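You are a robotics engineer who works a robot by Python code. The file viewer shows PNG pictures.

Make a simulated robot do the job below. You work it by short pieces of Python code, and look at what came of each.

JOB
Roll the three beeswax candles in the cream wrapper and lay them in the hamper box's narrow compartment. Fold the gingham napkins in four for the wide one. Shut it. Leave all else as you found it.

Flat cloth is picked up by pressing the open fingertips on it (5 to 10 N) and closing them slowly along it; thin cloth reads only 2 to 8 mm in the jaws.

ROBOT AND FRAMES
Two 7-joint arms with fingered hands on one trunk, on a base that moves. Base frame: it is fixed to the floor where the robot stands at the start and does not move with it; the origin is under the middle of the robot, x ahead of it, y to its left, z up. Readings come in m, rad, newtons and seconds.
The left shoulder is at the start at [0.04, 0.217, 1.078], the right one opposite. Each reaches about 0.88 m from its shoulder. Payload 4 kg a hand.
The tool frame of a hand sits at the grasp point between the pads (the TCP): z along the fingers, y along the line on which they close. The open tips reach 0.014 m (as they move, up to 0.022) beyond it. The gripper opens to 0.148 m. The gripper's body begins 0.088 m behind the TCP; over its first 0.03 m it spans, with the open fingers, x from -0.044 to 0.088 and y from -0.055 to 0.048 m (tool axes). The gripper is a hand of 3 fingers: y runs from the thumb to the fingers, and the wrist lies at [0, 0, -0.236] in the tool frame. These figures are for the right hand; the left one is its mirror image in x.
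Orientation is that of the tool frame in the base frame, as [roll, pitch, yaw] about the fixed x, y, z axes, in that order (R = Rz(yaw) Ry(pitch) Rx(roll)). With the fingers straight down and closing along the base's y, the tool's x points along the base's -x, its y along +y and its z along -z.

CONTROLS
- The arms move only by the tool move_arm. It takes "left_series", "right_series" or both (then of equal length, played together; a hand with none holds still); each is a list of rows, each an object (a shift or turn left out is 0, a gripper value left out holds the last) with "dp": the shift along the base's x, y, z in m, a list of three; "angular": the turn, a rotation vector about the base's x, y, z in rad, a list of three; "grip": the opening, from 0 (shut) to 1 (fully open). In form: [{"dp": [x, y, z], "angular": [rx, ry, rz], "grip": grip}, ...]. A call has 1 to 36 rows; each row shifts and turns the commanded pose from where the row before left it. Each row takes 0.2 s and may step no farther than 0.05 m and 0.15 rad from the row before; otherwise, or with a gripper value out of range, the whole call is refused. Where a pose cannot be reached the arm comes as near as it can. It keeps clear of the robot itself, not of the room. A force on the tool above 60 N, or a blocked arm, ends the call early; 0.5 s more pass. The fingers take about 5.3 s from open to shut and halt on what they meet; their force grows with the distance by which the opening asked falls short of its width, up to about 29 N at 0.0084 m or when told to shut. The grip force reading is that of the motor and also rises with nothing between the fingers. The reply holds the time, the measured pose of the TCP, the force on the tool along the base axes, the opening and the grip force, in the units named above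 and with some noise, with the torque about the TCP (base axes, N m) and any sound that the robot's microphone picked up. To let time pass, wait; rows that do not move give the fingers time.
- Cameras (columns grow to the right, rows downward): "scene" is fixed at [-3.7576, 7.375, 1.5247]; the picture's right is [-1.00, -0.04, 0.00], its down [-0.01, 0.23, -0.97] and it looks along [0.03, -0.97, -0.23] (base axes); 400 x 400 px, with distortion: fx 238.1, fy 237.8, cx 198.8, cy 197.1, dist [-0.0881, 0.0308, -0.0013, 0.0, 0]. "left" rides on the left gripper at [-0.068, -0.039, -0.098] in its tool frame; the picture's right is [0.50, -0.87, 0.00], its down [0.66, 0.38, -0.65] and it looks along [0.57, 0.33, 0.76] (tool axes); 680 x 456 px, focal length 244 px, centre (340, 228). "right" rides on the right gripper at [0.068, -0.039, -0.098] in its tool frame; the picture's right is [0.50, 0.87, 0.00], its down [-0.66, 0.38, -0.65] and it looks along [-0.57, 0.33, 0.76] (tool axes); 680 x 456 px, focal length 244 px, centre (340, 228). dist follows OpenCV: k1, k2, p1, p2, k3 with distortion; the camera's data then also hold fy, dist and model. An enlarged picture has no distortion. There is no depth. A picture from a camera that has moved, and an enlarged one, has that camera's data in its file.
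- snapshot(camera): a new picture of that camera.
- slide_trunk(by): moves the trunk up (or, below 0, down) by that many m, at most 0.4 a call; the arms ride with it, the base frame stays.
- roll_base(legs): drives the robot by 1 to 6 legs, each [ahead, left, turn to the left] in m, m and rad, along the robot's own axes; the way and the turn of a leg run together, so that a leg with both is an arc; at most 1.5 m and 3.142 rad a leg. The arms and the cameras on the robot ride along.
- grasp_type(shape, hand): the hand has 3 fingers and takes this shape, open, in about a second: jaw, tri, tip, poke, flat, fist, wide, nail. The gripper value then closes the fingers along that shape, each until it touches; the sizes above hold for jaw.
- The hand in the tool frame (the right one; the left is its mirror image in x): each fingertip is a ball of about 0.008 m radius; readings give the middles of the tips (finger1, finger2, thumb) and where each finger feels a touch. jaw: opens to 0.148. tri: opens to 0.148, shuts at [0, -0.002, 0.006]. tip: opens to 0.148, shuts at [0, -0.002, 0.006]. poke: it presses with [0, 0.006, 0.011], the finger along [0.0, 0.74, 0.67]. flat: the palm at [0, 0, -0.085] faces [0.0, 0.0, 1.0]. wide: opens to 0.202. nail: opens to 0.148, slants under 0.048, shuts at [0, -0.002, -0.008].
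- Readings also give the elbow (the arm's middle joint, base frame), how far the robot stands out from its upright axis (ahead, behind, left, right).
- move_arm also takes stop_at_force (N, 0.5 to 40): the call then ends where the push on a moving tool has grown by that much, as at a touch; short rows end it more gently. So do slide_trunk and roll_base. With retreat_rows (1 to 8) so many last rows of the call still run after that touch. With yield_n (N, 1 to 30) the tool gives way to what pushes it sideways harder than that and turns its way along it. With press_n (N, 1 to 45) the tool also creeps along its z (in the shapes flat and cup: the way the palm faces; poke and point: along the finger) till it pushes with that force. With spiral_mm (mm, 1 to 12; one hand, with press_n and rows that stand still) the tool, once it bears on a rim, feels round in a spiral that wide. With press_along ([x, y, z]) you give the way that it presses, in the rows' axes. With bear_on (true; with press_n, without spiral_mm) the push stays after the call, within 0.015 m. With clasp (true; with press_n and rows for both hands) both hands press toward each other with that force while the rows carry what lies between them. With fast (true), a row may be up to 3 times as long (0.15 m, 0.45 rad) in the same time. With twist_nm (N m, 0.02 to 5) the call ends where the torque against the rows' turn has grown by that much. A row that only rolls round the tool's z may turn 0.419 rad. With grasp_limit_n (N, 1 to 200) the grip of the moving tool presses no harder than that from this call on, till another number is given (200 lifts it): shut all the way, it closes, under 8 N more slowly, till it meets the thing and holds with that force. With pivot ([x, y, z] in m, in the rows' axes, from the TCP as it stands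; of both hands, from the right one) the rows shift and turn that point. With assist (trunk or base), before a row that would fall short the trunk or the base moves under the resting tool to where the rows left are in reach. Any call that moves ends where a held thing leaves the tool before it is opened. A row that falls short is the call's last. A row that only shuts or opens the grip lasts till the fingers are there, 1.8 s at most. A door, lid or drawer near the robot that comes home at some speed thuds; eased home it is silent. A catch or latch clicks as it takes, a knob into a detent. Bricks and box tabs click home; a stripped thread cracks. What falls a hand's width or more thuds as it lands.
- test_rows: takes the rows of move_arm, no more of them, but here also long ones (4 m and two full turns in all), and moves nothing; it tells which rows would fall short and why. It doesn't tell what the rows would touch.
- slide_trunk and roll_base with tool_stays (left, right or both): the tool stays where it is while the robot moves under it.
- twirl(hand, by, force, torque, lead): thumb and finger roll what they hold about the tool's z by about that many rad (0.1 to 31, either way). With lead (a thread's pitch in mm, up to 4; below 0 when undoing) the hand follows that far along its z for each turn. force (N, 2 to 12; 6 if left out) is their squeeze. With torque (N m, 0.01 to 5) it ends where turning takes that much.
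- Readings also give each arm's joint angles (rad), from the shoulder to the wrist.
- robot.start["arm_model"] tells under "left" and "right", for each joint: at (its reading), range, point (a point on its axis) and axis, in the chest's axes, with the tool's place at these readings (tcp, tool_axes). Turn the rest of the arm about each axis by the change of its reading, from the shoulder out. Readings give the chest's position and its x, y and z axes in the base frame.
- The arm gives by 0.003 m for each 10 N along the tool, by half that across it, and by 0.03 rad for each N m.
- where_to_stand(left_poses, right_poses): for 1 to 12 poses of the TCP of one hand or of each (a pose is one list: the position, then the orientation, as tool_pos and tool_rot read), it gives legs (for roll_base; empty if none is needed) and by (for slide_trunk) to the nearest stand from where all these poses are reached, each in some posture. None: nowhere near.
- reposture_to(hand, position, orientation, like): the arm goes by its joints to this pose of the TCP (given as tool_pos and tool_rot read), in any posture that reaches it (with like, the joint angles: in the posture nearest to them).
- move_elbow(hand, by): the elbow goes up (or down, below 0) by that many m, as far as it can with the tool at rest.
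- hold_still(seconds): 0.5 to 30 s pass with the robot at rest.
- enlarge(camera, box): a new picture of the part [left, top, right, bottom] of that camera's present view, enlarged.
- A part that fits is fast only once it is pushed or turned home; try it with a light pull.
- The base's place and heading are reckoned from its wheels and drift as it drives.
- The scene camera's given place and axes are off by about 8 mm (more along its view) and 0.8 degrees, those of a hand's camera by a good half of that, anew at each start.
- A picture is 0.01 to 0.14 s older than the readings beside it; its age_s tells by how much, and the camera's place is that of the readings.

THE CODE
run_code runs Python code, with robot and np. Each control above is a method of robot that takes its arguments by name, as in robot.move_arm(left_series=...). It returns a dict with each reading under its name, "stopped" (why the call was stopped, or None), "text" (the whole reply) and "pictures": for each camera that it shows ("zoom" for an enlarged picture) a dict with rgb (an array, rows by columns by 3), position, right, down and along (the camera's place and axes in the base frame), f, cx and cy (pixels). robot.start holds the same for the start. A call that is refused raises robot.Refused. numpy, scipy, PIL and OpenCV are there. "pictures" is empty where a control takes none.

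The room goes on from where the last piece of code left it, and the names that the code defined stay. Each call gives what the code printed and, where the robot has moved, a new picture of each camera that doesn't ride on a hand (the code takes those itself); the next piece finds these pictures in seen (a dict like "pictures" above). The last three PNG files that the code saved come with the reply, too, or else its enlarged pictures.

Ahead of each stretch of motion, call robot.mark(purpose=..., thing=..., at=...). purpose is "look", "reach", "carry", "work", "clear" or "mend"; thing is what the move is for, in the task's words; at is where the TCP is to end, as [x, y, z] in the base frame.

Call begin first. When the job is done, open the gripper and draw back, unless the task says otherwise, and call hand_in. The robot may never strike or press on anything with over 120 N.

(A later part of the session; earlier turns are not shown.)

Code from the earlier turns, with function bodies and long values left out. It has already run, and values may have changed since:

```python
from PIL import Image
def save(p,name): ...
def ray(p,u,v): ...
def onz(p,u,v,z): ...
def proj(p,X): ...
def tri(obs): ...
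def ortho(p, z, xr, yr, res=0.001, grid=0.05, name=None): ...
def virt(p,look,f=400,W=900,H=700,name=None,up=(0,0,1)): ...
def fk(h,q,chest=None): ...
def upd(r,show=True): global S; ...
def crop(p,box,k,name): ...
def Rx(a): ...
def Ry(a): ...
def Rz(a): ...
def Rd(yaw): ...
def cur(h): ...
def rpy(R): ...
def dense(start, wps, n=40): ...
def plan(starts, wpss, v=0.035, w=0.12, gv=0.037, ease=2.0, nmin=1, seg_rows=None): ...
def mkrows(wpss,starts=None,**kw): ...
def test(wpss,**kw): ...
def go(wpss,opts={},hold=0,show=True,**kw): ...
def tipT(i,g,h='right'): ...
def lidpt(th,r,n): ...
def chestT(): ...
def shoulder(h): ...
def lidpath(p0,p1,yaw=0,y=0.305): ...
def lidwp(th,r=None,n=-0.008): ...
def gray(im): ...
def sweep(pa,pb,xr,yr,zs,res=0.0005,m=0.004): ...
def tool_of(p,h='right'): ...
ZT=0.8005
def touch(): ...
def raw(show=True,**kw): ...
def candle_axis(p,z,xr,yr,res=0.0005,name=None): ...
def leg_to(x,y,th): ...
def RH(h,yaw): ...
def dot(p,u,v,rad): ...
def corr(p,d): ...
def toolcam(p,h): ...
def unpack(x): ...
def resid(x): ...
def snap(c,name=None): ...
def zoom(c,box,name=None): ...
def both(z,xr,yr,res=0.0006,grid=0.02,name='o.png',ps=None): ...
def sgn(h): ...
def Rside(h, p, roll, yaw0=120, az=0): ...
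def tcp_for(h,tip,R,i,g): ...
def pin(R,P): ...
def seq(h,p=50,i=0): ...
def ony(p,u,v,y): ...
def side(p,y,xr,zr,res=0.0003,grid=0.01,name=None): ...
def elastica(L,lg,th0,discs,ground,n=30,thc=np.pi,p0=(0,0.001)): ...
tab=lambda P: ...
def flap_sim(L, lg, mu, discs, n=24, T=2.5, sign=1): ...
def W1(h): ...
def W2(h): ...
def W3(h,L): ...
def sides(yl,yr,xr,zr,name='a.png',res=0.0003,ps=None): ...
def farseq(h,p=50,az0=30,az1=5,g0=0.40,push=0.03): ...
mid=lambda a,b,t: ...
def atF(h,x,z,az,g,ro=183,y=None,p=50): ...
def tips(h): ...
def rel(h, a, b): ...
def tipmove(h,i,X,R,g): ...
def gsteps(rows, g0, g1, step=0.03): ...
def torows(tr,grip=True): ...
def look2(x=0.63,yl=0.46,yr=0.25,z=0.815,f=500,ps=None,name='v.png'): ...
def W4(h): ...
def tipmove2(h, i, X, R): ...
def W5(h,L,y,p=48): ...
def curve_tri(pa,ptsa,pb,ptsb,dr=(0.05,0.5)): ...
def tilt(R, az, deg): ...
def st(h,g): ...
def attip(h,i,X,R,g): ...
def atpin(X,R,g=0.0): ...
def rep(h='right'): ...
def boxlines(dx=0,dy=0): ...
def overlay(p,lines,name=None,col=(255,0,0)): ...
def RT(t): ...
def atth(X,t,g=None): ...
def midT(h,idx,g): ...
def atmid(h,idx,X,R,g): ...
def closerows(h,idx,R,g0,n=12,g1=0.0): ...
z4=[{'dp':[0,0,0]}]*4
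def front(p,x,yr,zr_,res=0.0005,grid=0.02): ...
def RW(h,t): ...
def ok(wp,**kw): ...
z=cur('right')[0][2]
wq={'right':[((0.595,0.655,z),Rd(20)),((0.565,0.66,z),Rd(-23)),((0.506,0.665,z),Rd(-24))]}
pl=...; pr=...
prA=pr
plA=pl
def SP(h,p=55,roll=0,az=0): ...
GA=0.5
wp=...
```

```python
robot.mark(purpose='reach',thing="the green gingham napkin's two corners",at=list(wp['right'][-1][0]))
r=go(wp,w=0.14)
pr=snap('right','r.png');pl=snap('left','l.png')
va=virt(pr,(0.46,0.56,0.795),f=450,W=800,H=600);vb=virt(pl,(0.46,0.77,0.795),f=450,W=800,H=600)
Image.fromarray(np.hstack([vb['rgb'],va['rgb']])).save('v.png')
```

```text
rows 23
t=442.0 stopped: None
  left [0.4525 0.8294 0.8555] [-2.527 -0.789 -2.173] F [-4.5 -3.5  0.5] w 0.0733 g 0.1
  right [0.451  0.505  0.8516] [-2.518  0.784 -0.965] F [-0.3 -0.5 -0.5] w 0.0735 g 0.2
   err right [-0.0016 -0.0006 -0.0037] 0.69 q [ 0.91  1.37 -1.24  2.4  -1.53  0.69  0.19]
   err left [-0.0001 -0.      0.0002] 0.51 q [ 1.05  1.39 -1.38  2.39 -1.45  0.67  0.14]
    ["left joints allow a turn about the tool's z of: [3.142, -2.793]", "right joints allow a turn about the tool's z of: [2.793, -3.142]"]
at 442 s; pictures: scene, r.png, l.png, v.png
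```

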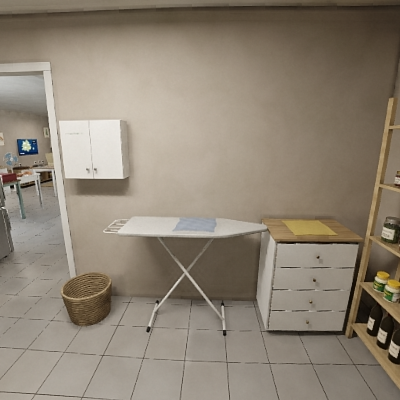

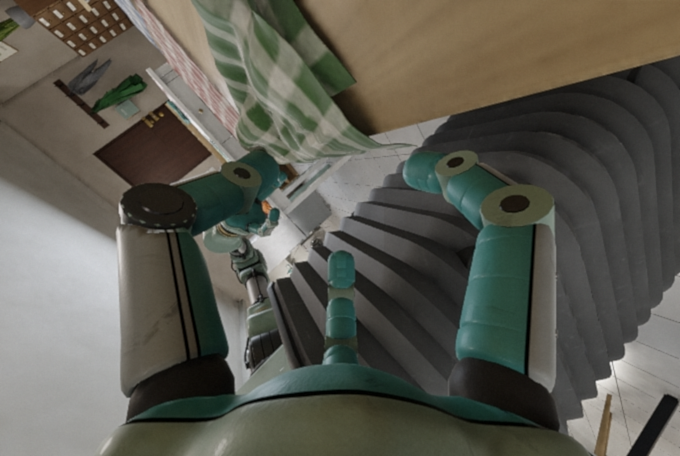

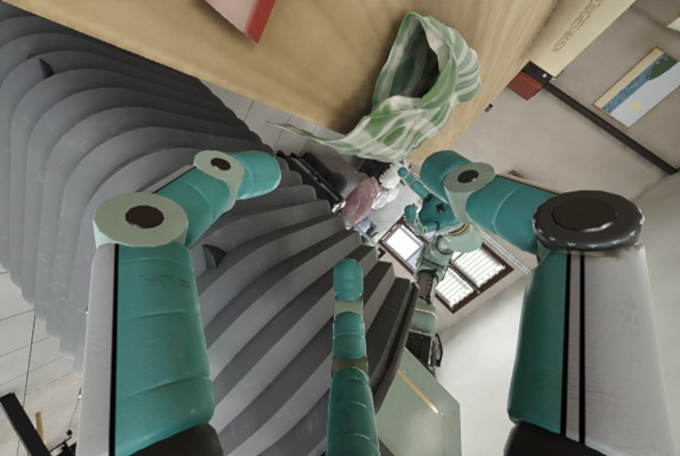

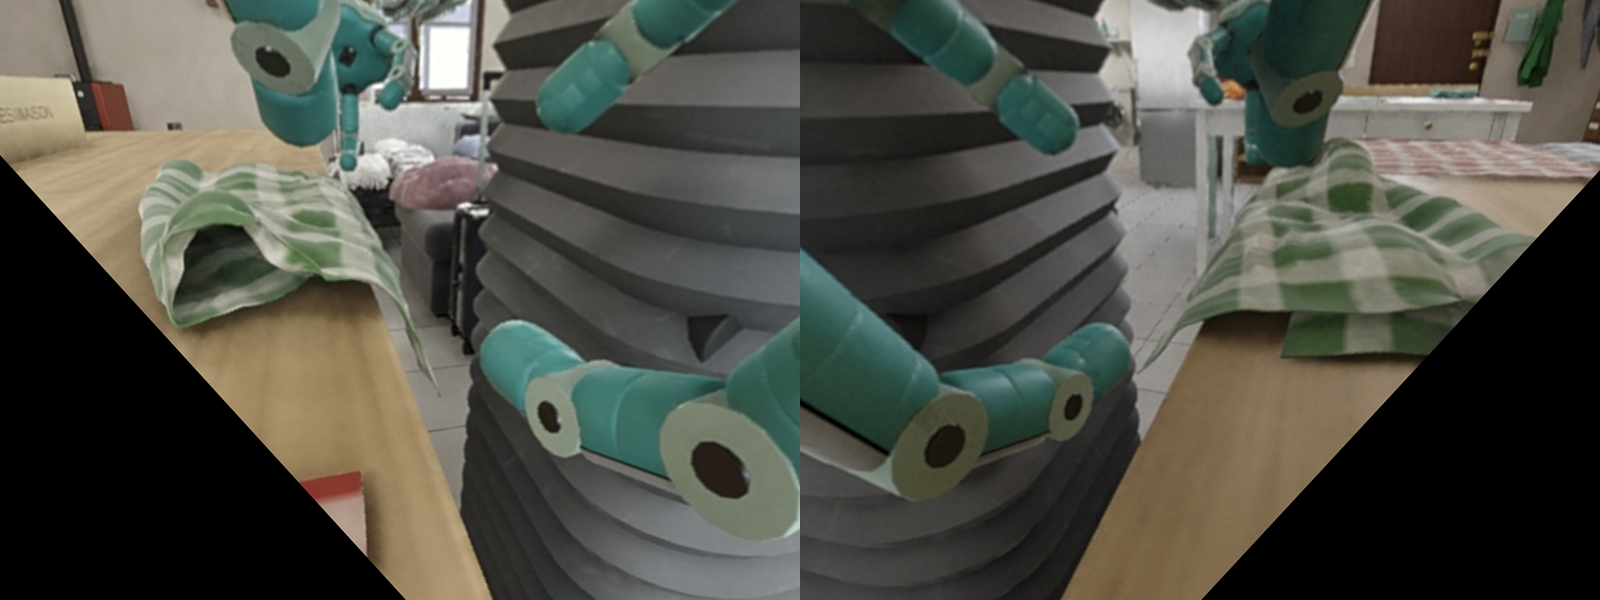

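```python
print('L',tri([(plA,270,60),(pl,272,124)]));print('R',tri([(prA,15,28),(pr,418,146)]))
print('table edge',[np.round(onz(pl,u,v,ZT),4) for u,v in ((100,45),(200,82),(300,120))],[np.round(onz(pr,u,v,ZT),4) for u,v in ((450,115),(560,84),(670,56))])
Image.fromarray(np.hstack([side(pl,0.785,(0.41,0.55),(0.74,0.86),res=0.0002),side(pr,0.525,(0.41,0.55),(0.74,0.86),res=0.0002)])).save('a.png')
```

```text
L (array([0.4502, 0.7901, 0.7657]), [array([-0. , -2.5]), array([ 2.9, -0.3])])
R (array([0.4461, 0.5178, 0.783 ]), [array([-2.8, -3. ]), array([-0.8, -1.4])])
table edge [array([0.4705, 0.8995, 0.8005]), array([0.4706, 0.8755, 0.8005]), array([0.4703, 0.8197, 0.8005])] [array([0.4659, 0.4683, 0.8005]), array([0.4658, 0.4319, 0.8005]), array([0.4651, 0.4137, 0.8005])]
at 442 s; pictures: a.png
```

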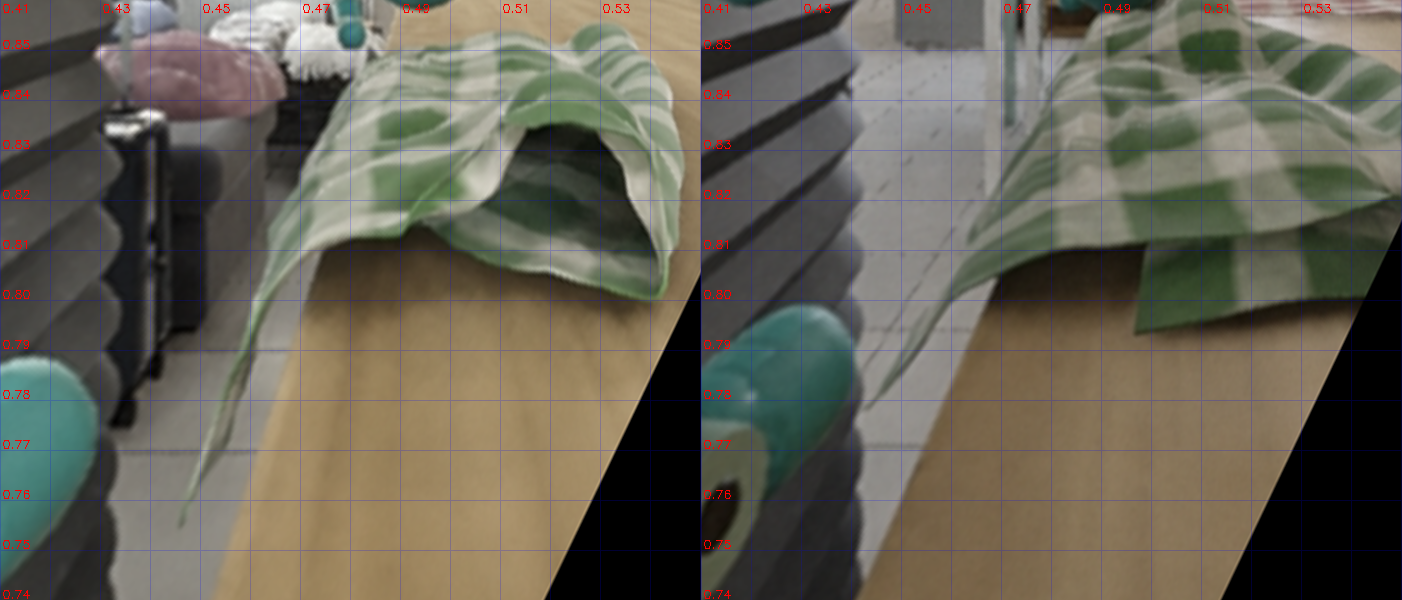

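```python
GA=0.64
RSL=SP('left',52,0,-8);RSR=SP('right',52,0,-8)
wp={'left':[attip('left',0,(0.456,0.812,0.770),RSL,GA),attip('left',0,(0.459,0.766,0.766),RSL,GA),attip('left',0,(0.456,0.765,0.787),RSL,0.58),attip('left',0,(0.442,0.765,0.806),RSL,0.48)],
    'right':[attip('right',0,(0.453,0.497,0.778),RSR,GA),attip('right',0,(0.456,0.540,0.774),RSR,GA),attip('right',0,(0.455,0.541,0.791),RSR,0.58),attip('right',0,(0.451,0.541,0.806),RSR,0.48)]}
if ok(wp,v=0.012):
    r=go(wp,v=[0.016,0.012,0.009,0.009],gv=0.04)
    print(tips('left')[0],tips('right')[0])
    pr=snap('right','r.png');pl=snap('left','l.png')
    va=virt(pr,(0.455,0.545,0.81),f=450,W=800,H=600);vb=virt(pl,(0.45,0.76,0.81),f=450,W=800,H=600)
    Image.fromarray(np.hstack([vb['rgb'],va['rgb']])).save('v.png')
```

```text
rows 16 every row is in reach
left fingertips at the last pose, as now bent (base frame): [[0.443, 0.766, 0.805], [0.409, 0.719, 0.858], [0.486, 0.73, 0.858]]
right fingertips at the last pose, as now bent (base frame): [[0.451, 0.54, 0.805], [0.418, 0.587, 0.858], [0.495, 0.576, 0.858]]
rows 15
t=444.7 stopped: stopped in row 12 (left hand): the held thing left the tool; the commanded pose is now the measured one
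  left [0.4584 0.7396 0.8334] [-2.571 -0.752 -2.19 ] F [-5.1 -3.1 -0.7] w 0.0806 g 0.1
  right [0.4577 0.5676 0.8367] [-2.571  0.749 -0.956] F [-0.5 -0.8 -0.8] w 0.0809 g 0.1
   err left [ 0.0133 -0.0035 -0.0106] 0.28 q [ 1.1   1.08 -1.45  2.43 -2.01  0.75  0.7 ]
   err right [ 0.0036  0.0047 -0.0073] 0.13 q [ 1.    1.13 -1.31  2.42 -1.91  0.8   0.55]
    ["left joints allow a turn about the tool's z of: [4.887, -3.491]", "right joints allow a turn about the tool's z of: [3.491, -3.665]", 'stopped in row 12 (left hand): the held thing left the tool; the commanded pose is now the measured one']
[0.4551 0.7645 0.7908] [0.4544 0.5434 0.7949]
at 445 s; pictures: scene, r.png, l.png, v.png
```

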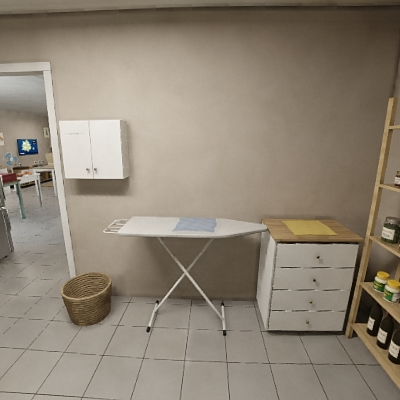

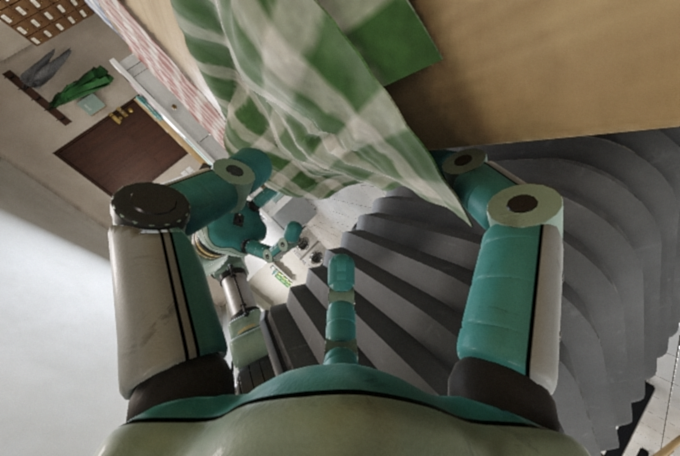

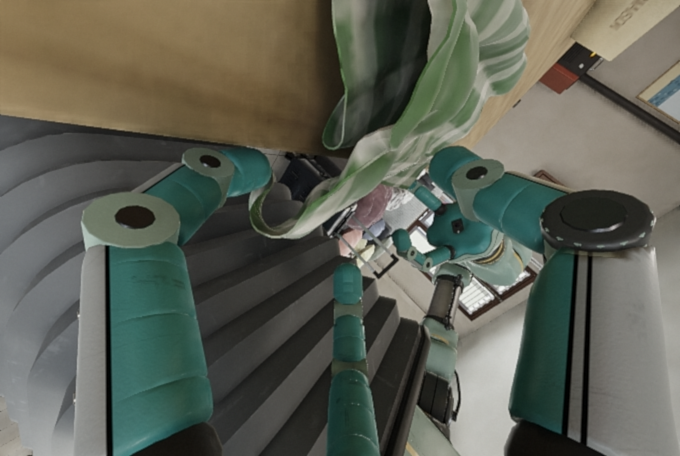

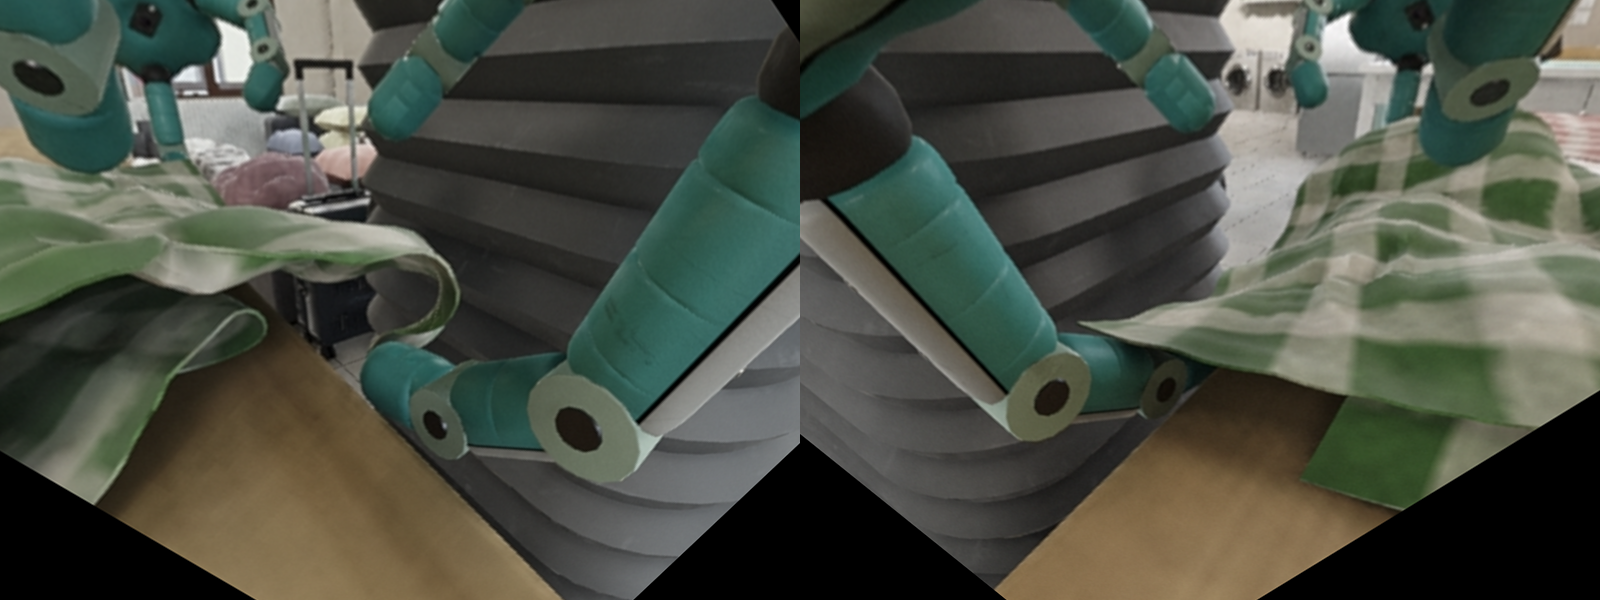

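```python
wp={'left':[attip('left',0,(0.445,0.765,0.800),RSL,0.52),attip('left',0,(0.434,0.765,0.810),RSL,0.46)],
    'right':[attip('right',0,(0.453,0.542,0.802),RSR,0.52),attip('right',0,(0.450,0.541,0.808),RSR,0.46)]}
r=go(wp,v=0.007,gv=0.04)
print(tips('left')[0],tips('right')[0])
pr=snap('right','r.png');pl=snap('left','l.png')
va=virt(pr,(0.455,0.545,0.81),f=450,W=800,H=600);vb=virt(pl,(0.45,0.76,0.81),f=450,W=800,H=600)
Image.fromarray(np.hstack([vb['rgb'],va['rgb']])).save('v.png')
```

```text
rows 6
t=446.5 stopped: None
  left [0.437  0.7441 0.8467] [-2.571 -0.752 -2.183] F [-4.3 -3.1 -0.3] w 0.0684 g 0.1
  right [0.4532 0.562  0.8447] [-2.571  0.749 -0.955] F [ 0.5 -0.7 -1.1] w 0.0669 g 0.1
   err left [ 0.0001  0.     -0.0001] 0.15 q [ 1.1   1.12 -1.42  2.52 -2.07  0.77  0.78]
   err right [ 0.0003  0.0001 -0.0001] 0.15 q [ 1.    1.16 -1.29  2.44 -1.88  0.8   0.54]
    ["left joints allow a turn about the tool's z of: [4.887, -3.316]", "right joints allow a turn about the tool's z of: [2.618, -3.665]"]
[0.434  0.7651 0.8107] [0.4506 0.5406 0.8083]
at 447 s; pictures: scene, r.png, l.png, v.png
```

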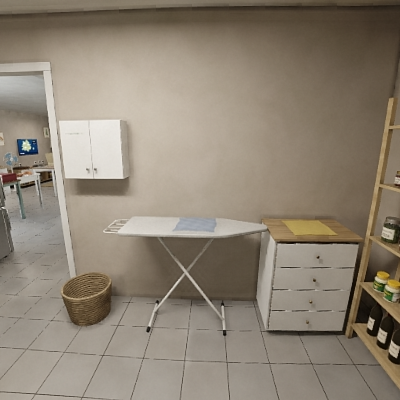

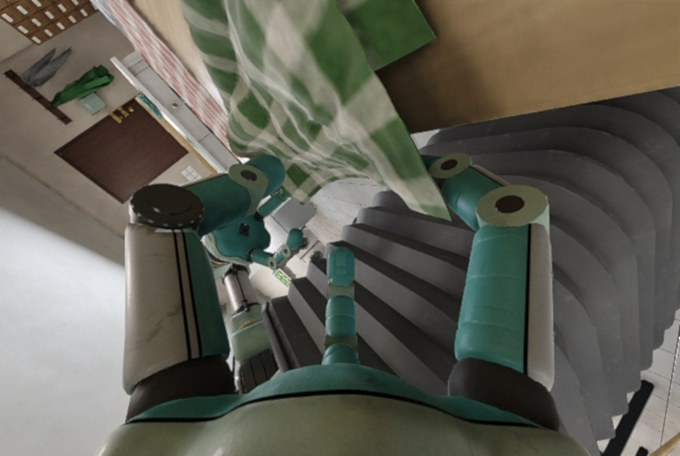

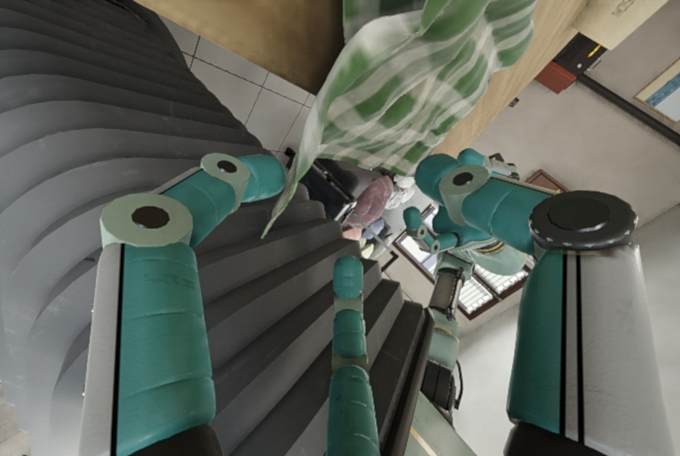

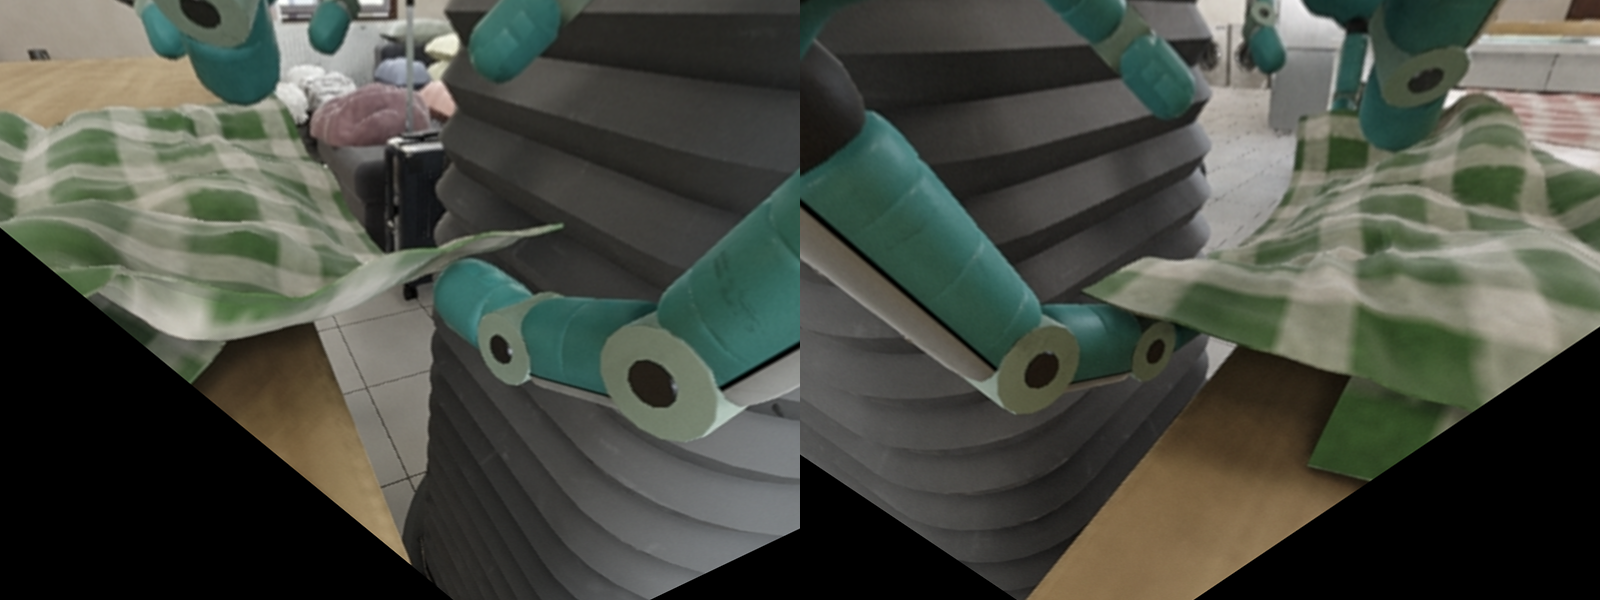

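```python
wp={'left':[attip('left',0,(0.435,0.763,0.812),RSL,0.0)],'right':[attip('right',0,(0.450,0.541,0.811),RSR,0.0)]}
r=go(wp,gv=0.04,ease=0.5,hold=2,opts=dict(grasp_limit_n=16))
pr=snap('right','r.png');pl=snap('left','l.png')
```

```text
rows 15
t=450.3 stopped: None
  left [0.4343 0.7624 0.8217] [-2.573 -0.752 -2.183] F [-5.  -3.1  0.7] w 0.0 g 15.8
  right [0.4501 0.5412 0.821 ] [-2.571  0.749 -0.955] F [ 0.4  0.1 -0.7] w 0.0 g 16.6
   err left [-0.0007 -0.0004 -0.0003] 0.08 q [ 1.03  1.17 -1.46  2.48 -2.01  0.69  0.65]
   err right [0.0001 0.     0.    ] 0.15 q [ 0.94  1.22 -1.32  2.4  -1.8   0.74  0.4 ]
    ["left joints allow a turn about the tool's z of: [4.712, -2.443]", "right joints allow a turn about the tool's z of: [2.618, -3.316]"]
at 450 s; pictures: scene, r.png, l.png
```

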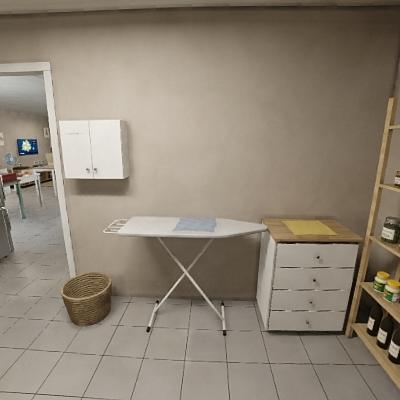

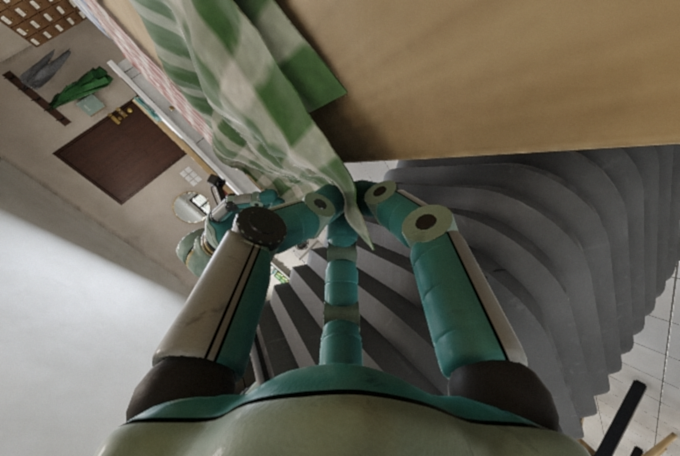

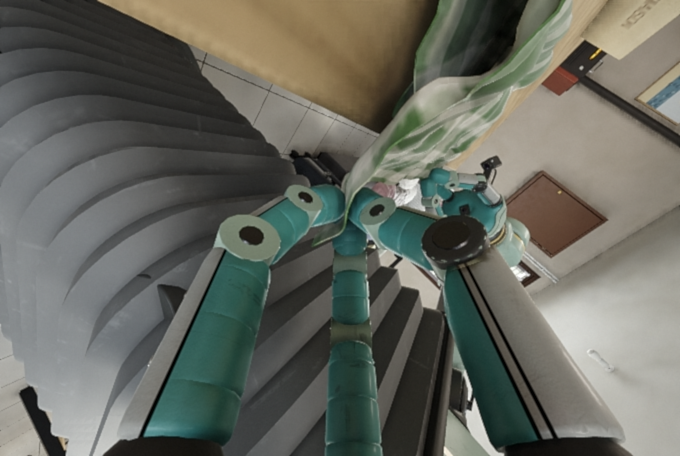

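```python
stB={**st('left',0.0),**st('right',0.0)}
YC=0.655;HW=0.114
def HP(h,x,z,p,roll,az=0,hw=None,yc=None,g=0.0):
    hw=HW if hw is None else hw; yc=YC if yc is None else yc
    return atpin((x,yc+(hw if h=='left' else -hw),z),SP(h,p,roll,az),g)
wp={h:[HP(h,0.465,0.875,48,15,-6,0.110),HP(h,0.56,1.0,42,45,-3,0.113),HP(h,0.675,1.095,38,70,0)] for h in ('left','right')}
if ok(wp,starts=stB,v=0.028):
    robot.mark(purpose='work',thing='the green gingham napkin, first fold',at=list(wp['right'][-1][0]))
    r=go(wp,v=0.028,starts=stB,ease=3)
    pr=snap('right','r.png');pl=snap('left','l.png')
```

```text
rows 16 every row is in reach
left fingertips at the last pose, as now bent (base frame): [[0.665, 0.769, 1.092], [0.676, 0.762, 1.098], [0.68, 0.771, 1.091]]
right fingertips at the last pose, as now bent (base frame): [[0.666, 0.54, 1.092], [0.676, 0.548, 1.098], [0.679, 0.539, 1.092]]
rows 17
t=454.5 stopped: None
  left [0.675  0.7722 1.1002] [ 2.679 -0.489 -0.757] F [-3.6 -3.1  0.5] w 0.0 g 15.9
  right [0.6757 0.5374 1.0997] [ 2.672  0.49  -2.4  ] F [-0.2  0.8 -1. ] w 0.0 g 16.6
   err left [ 0.     -0.0005  0.0005] 0.21 q [ 1.86  0.62 -1.4   1.31 -1.51  1.79  0.96]
   err right [ 0.0007  0.0001 -0.    ] 0.64 q [ 1.82  0.64 -1.31  1.3  -1.59  1.86  0.92]
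    ["left joints allow a turn about the tool's z of: [3.84, -2.094]", "right joints allow a turn about the tool's z of: [2.094, -3.84]"]
at 455 s; pictures: scene, r.png, l.png
```

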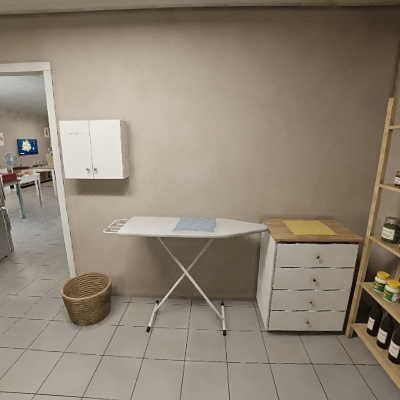

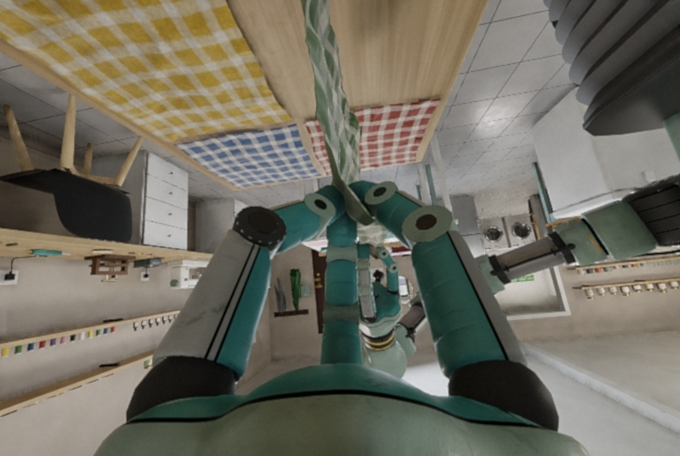

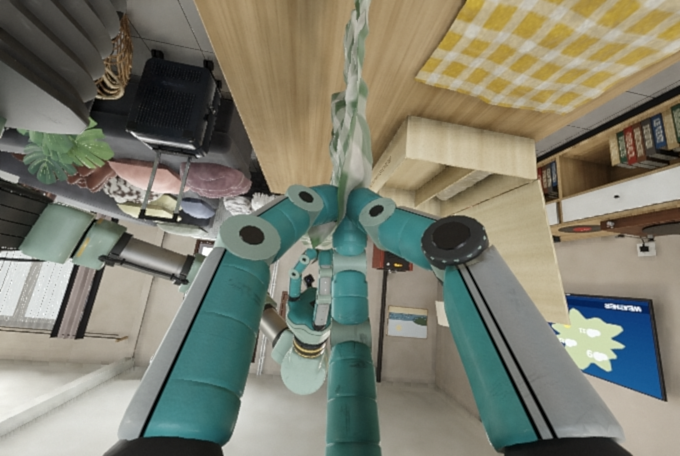

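```python
stB={**st('left',0.0),**st('right',0.0)}
wp={h:[HP(h,0.645,1.062,38,65),HP(h,0.585,1.008,38,55),HP(h,0.515,0.945,38,50)] for h in ('left','right')}
if ok(wp,starts=stB,v=0.02):
    r=go(wp,v=0.02,starts=stB,ease=2)
    pr=snap('right','r.png');pl=snap('left','l.png')
    both(0.804,(0.46,0.74),(0.48,0.84),res=0.0006,ps={'left':pl,'right':pr});
```

```text
rows 13 every row is in reach
left fingertips at the last pose, as now bent (base frame): [[0.507, 0.773, 0.939], [0.514, 0.763, 0.947], [0.521, 0.77, 0.943]]
right fingertips at the last pose, as now bent (base frame): [[0.507, 0.538, 0.94], [0.513, 0.548, 0.948], [0.519, 0.54, 0.943]]
rows 13
t=458.8 stopped: None
  left [0.5154 0.7728 0.9494] [ 2.88  -0.618 -1.138] F [-3.2 -4.2  0.3] w 0.0 g 16.0
  right [0.5151 0.5374 0.9497] [ 2.882  0.618 -2.004] F [-0.2  1.5 -0.8] w 0.0 g 16.1
   err left [ 0.0004  0.0001 -0.0003] 0.07 q [ 1.52  0.97 -1.32  2.19 -1.62  1.34  1.17]
   err right [ 0.0001  0.0001 -0.    ] 0.12 q [ 1.44  1.   -1.21  2.18 -1.64  1.42  1.1 ]
    ["left joints allow a turn about the tool's z of: [4.014, -1.745]", "right joints allow a turn about the tool's z of: [1.92, -4.014]"]
at 459 s; pictures: scene, r.png, l.png, o.png
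```

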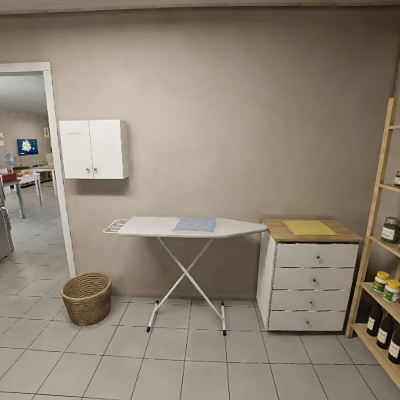

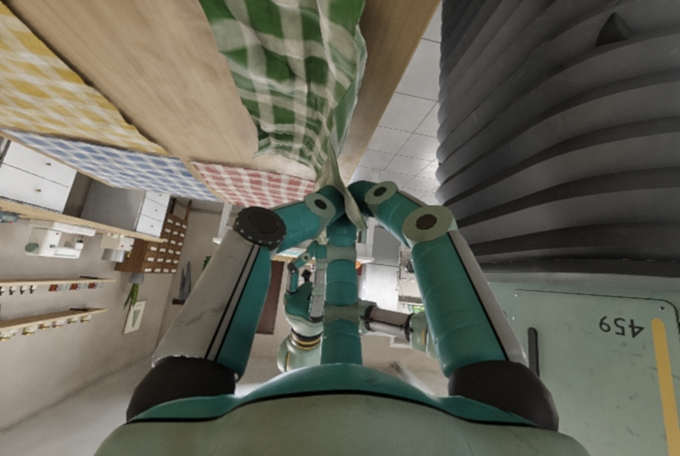

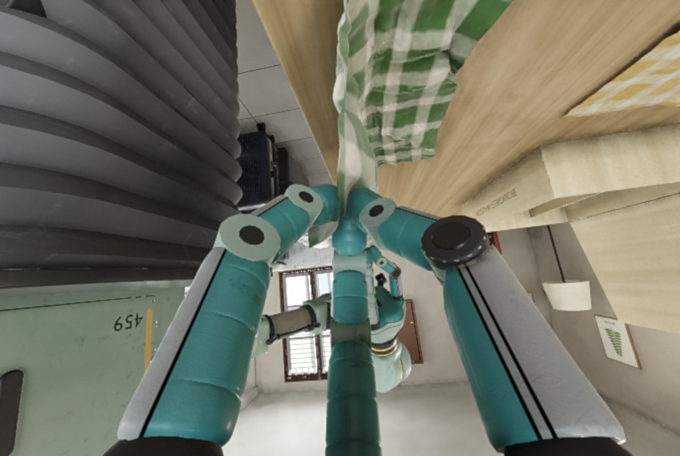

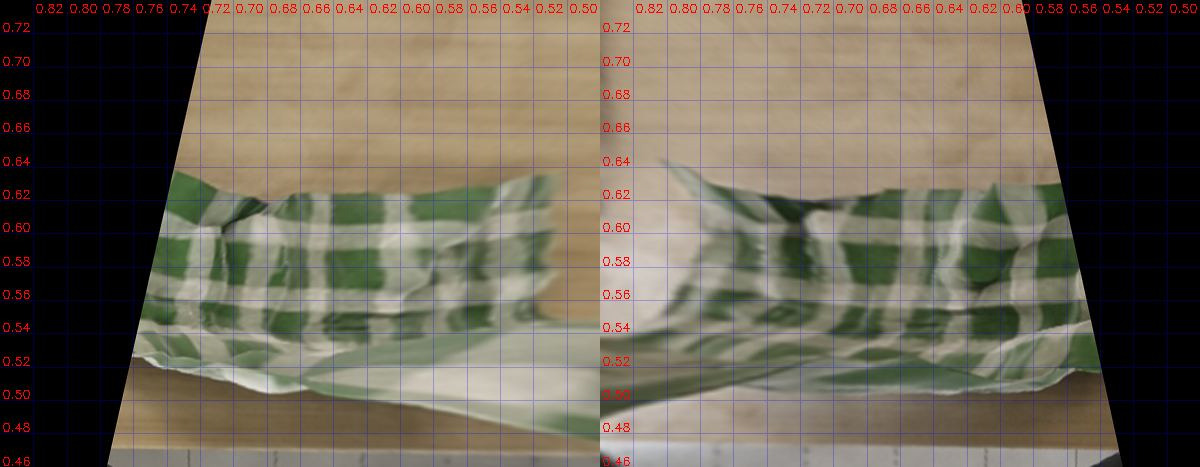

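```python
stB={**st('left',0.0),**st('right',0.0)}
wp={h:[HP(h,0.555,0.925,40,75,yc=0.652),HP(h,0.602,0.875,43,102,yc=0.649),HP(h,0.623,0.833,45,120,yc=0.647)] for h in ('left','right')}
if ok(wp,starts=stB,v=0.016):
    r=go(wp,v=0.016,starts=stB,ease=2)
    pr=snap('right','r.png');pl=snap('left','l.png')
    both(0.806,(0.46,0.74),(0.48,0.84),res=0.0006,ps={'left':pl,'right':pr});
```

```text
rows 13 every row is in reach
left fingertips at the last pose, as now bent (base frame): [[0.614, 0.756, 0.835], [0.628, 0.758, 0.833], [0.622, 0.765, 0.828]]
right fingertips at the last pose, as now bent (base frame): [[0.614, 0.538, 0.835], [0.629, 0.537, 0.834], [0.622, 0.53, 0.829]]
rows 13
t=462.3 stopped: None
  left [0.6223 0.7657 0.8367] [ 2.354 -0.005  0.   ] F [-4.1 -2.5  0.4] w 0.0 g 15.8
  right [0.6221 0.5292 0.8371] [ 2.356 -0.002 -3.14 ] F [ 0.  -0.6 -0.7] w 0.0 g 16.3
   err left [-0.0007  0.0005 -0.0005] 0.31 q [ 1.24  0.82 -1.34  1.74 -1.56  1.18  1.97]
   err right [-0.0009  0.0004 -0.0001] 0.15 q [ 1.18  0.87 -1.24  1.7  -1.58  1.29  1.86]
    ["left joints allow a turn about the tool's z of: [4.887, -1.047]", "right joints allow a turn about the tool's z of: [1.047, -4.712]"]
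at 462 s; pictures: scene, r.png, l.png, o.png
```

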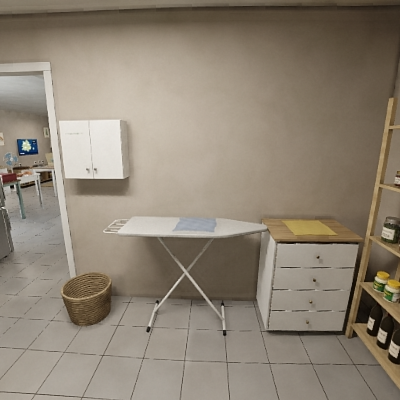

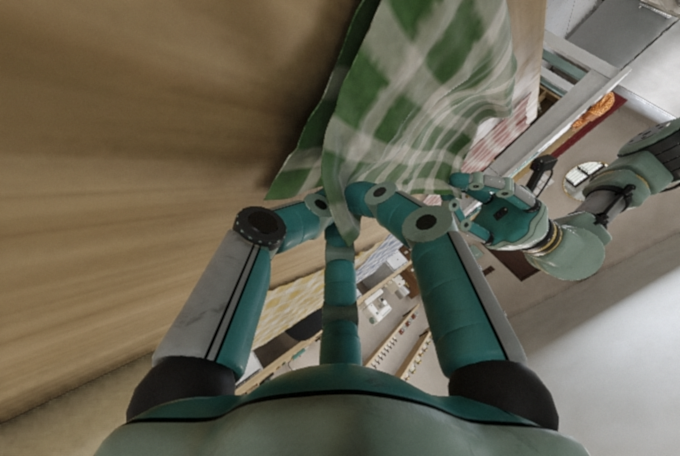

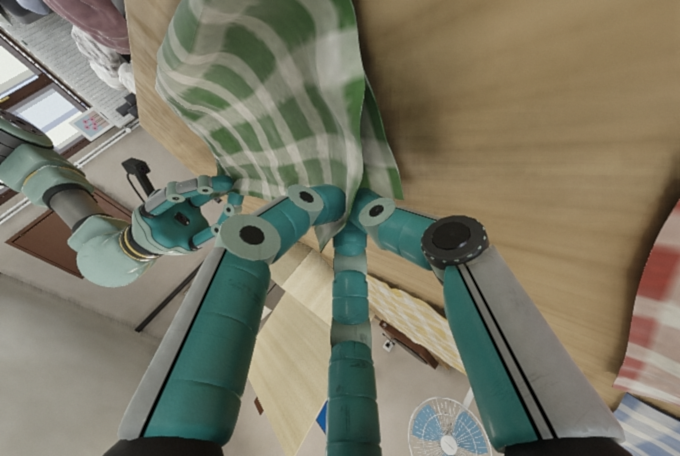

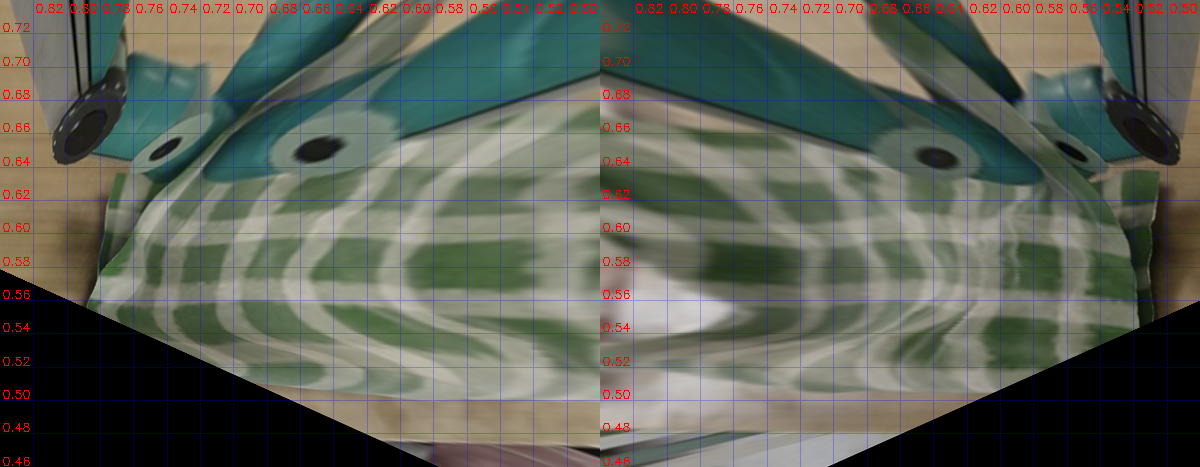

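```python
def release_side(hs,i=2,out=0.04):
    W={}
    for h in hs:
        c=cur(h);tp=tips(h)[i];o=np.array([0,1.0 if h=='left' else -1.0,0])
        W[h]=[attip(h,i,tp+[0,0,-0.006]+o*0.002,c[1],0.2),attip(h,i,tp+[0,0,-0.004]+o*out,c[1],0.3)]
    return W
stB={**st('left',0.0),**st('right',0.0)}
wp=release_side(('left','right'))
wp['right']+=[((0.61,0.515,0.895),tilt(Rd(12),270,28),0.4),((0.585,0.60,0.91),tilt(Rd(27),270,8),0.5)]
wp['left']+=[((0.60,0.80,0.89),tilt(RH('left',10),90,35),0.36),((0.56,0.83,0.92),tilt(RH('left',40),95,28),0.4)]
if ok(wp,starts=stB,v=[0.012,0.014,0.025,0.03],gv=0.04):
    robot.mark(purpose='clear',thing='the green gingham napkin, folded once',at=[0.585,0.60,0.91])
    r=go(wp,v=[0.012,0.014,0.025,0.03],gv=0.04,starts=stB)
    pr=snap('right','r.png');pl=snap('left','l.png')
    both(0.808,(0.46,0.70),(0.47,0.82),res=0.0005,ps={'left':pl,'right':pr});
```

```text
rows 18 every row is in reach
left fingertips at the last pose, as now bent (base frame): [[0.551, 0.827, 0.912], [0.563, 0.821, 0.916], [0.564, 0.831, 0.912]]
right fingertips at the last pose, as now bent (base frame): [[0.576, 0.602, 0.903], [0.59, 0.607, 0.903], [0.588, 0.596, 0.903]]
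rows 18
t=467.3 stopped: None
  left [0.5608 0.8304 0.9201] [ 2.78  -0.335 -0.635] F [-1.7 -1.8  0.2] w 0.0593 g 0.1
  right [0.5852 0.5992 0.9102] [ 3.014  0.063 -2.67 ] F [0.  0.2 0.2] w 0.0737 g 0.1
   err left [0.0008 0.0004 0.0001] 0.22 q [ 1.6   0.98 -1.45  2.04 -1.72  1.48  1.5 ]
   err right [ 0.0002 -0.0008  0.0002] 0.31 q [ 1.7   0.5  -1.54  1.85 -1.97  1.79  1.89]
    ["left joints allow a turn about the tool's z of: [4.363, -1.571]", "right joints allow a turn about the tool's z of: [1.571, -4.887]"]
at 467 s; pictures: scene, r.png, l.png, o.png
```

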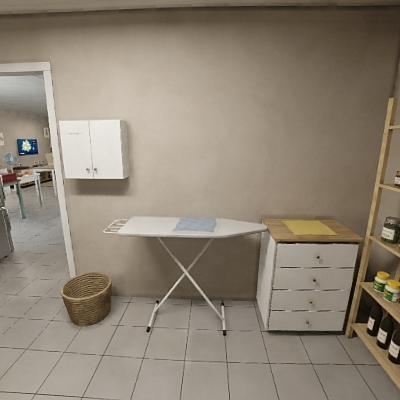

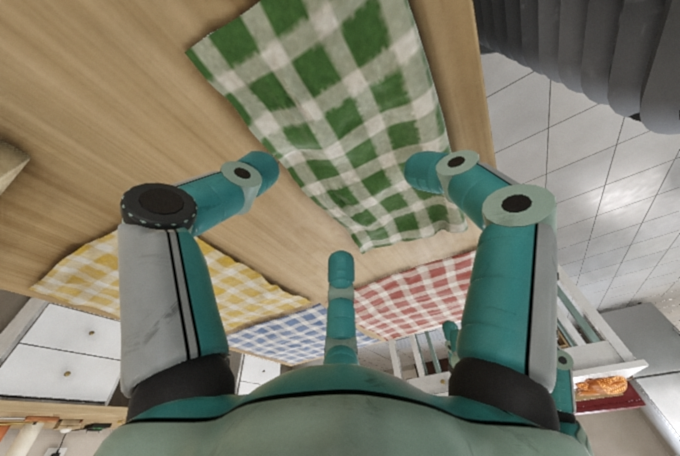

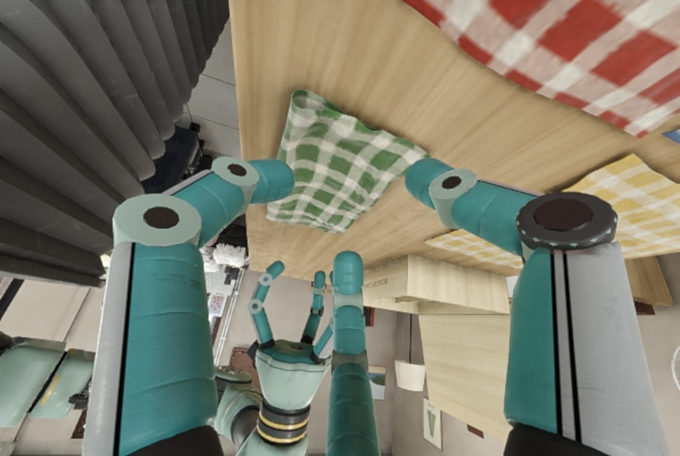

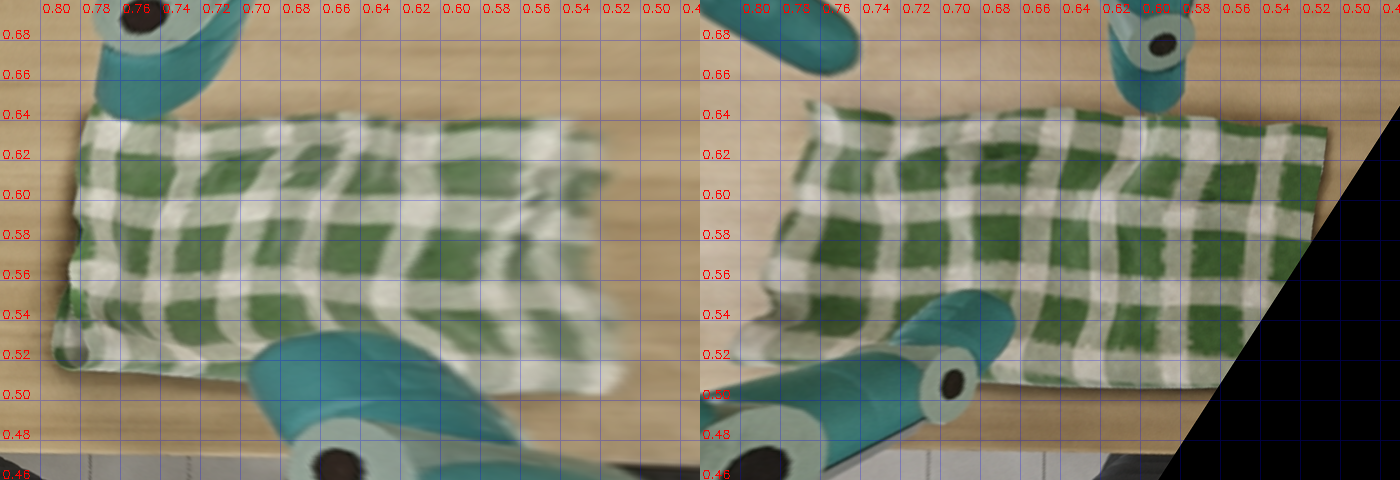

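```python
C0=(0.585,0.647)
wp={'right':[((*C0,0.86),Rd(30),0.5),((*C0,0.823),Rd(30),0.5)]}
robot.mark(purpose='work',thing='the green gingham napkin, turned for its second fold',at=[0.566,0.67,0.816])
r=go(wp,v=[0.025,0.016],show=False)
r=raw(right_series=z4,press_n=7,show=False);rep('right')
z=cur('right')[0][2]
wq={'right':[((0.595,0.655,z),Rd(65)),((0.585,0.665,z),Rd(100)),((0.566,0.67,z),Rd(118))]}
r=go(wq,v=0.012,w=0.12,opts=dict(press_n=7))
pr=snap('right','r.png');pl=snap('left','l.png')
both(0.806,(0.40,0.74),(0.54,0.80),res=0.0005,ps={'left':pl,'right':pr});
```

```text
w 0.0739 g 0.1 F [-0.4, 1.3, 6.5] tips [[0.039, 0.0222, 0.0051], [-0.039, 0.0224, 0.0059], [-0.0001, -0.0458, 0.0063]] [] [0.8104 0.8097 0.8094]
rows 15
t=474.1 stopped: None
  left [0.5602 0.83   0.9205] [ 2.78  -0.335 -0.635] F [-2.3 -2.   0.1] w 0.0593 g 0.0
  right [0.5668 0.6708 0.8157] [ 3.138  0.    -1.087] F [2.6 0.5 6.3] w 0.0745 g 0.1
   err right [0.0008 0.0008 0.0001] 0.35 q [ 1.7   0.2  -1.83  1.76 -1.96  1.57  0.58]
    ["right joints allow a turn about the tool's z of: [2.967, -3.665]"]
at 474 s; pictures: scene, r.png, l.png, o.png
```

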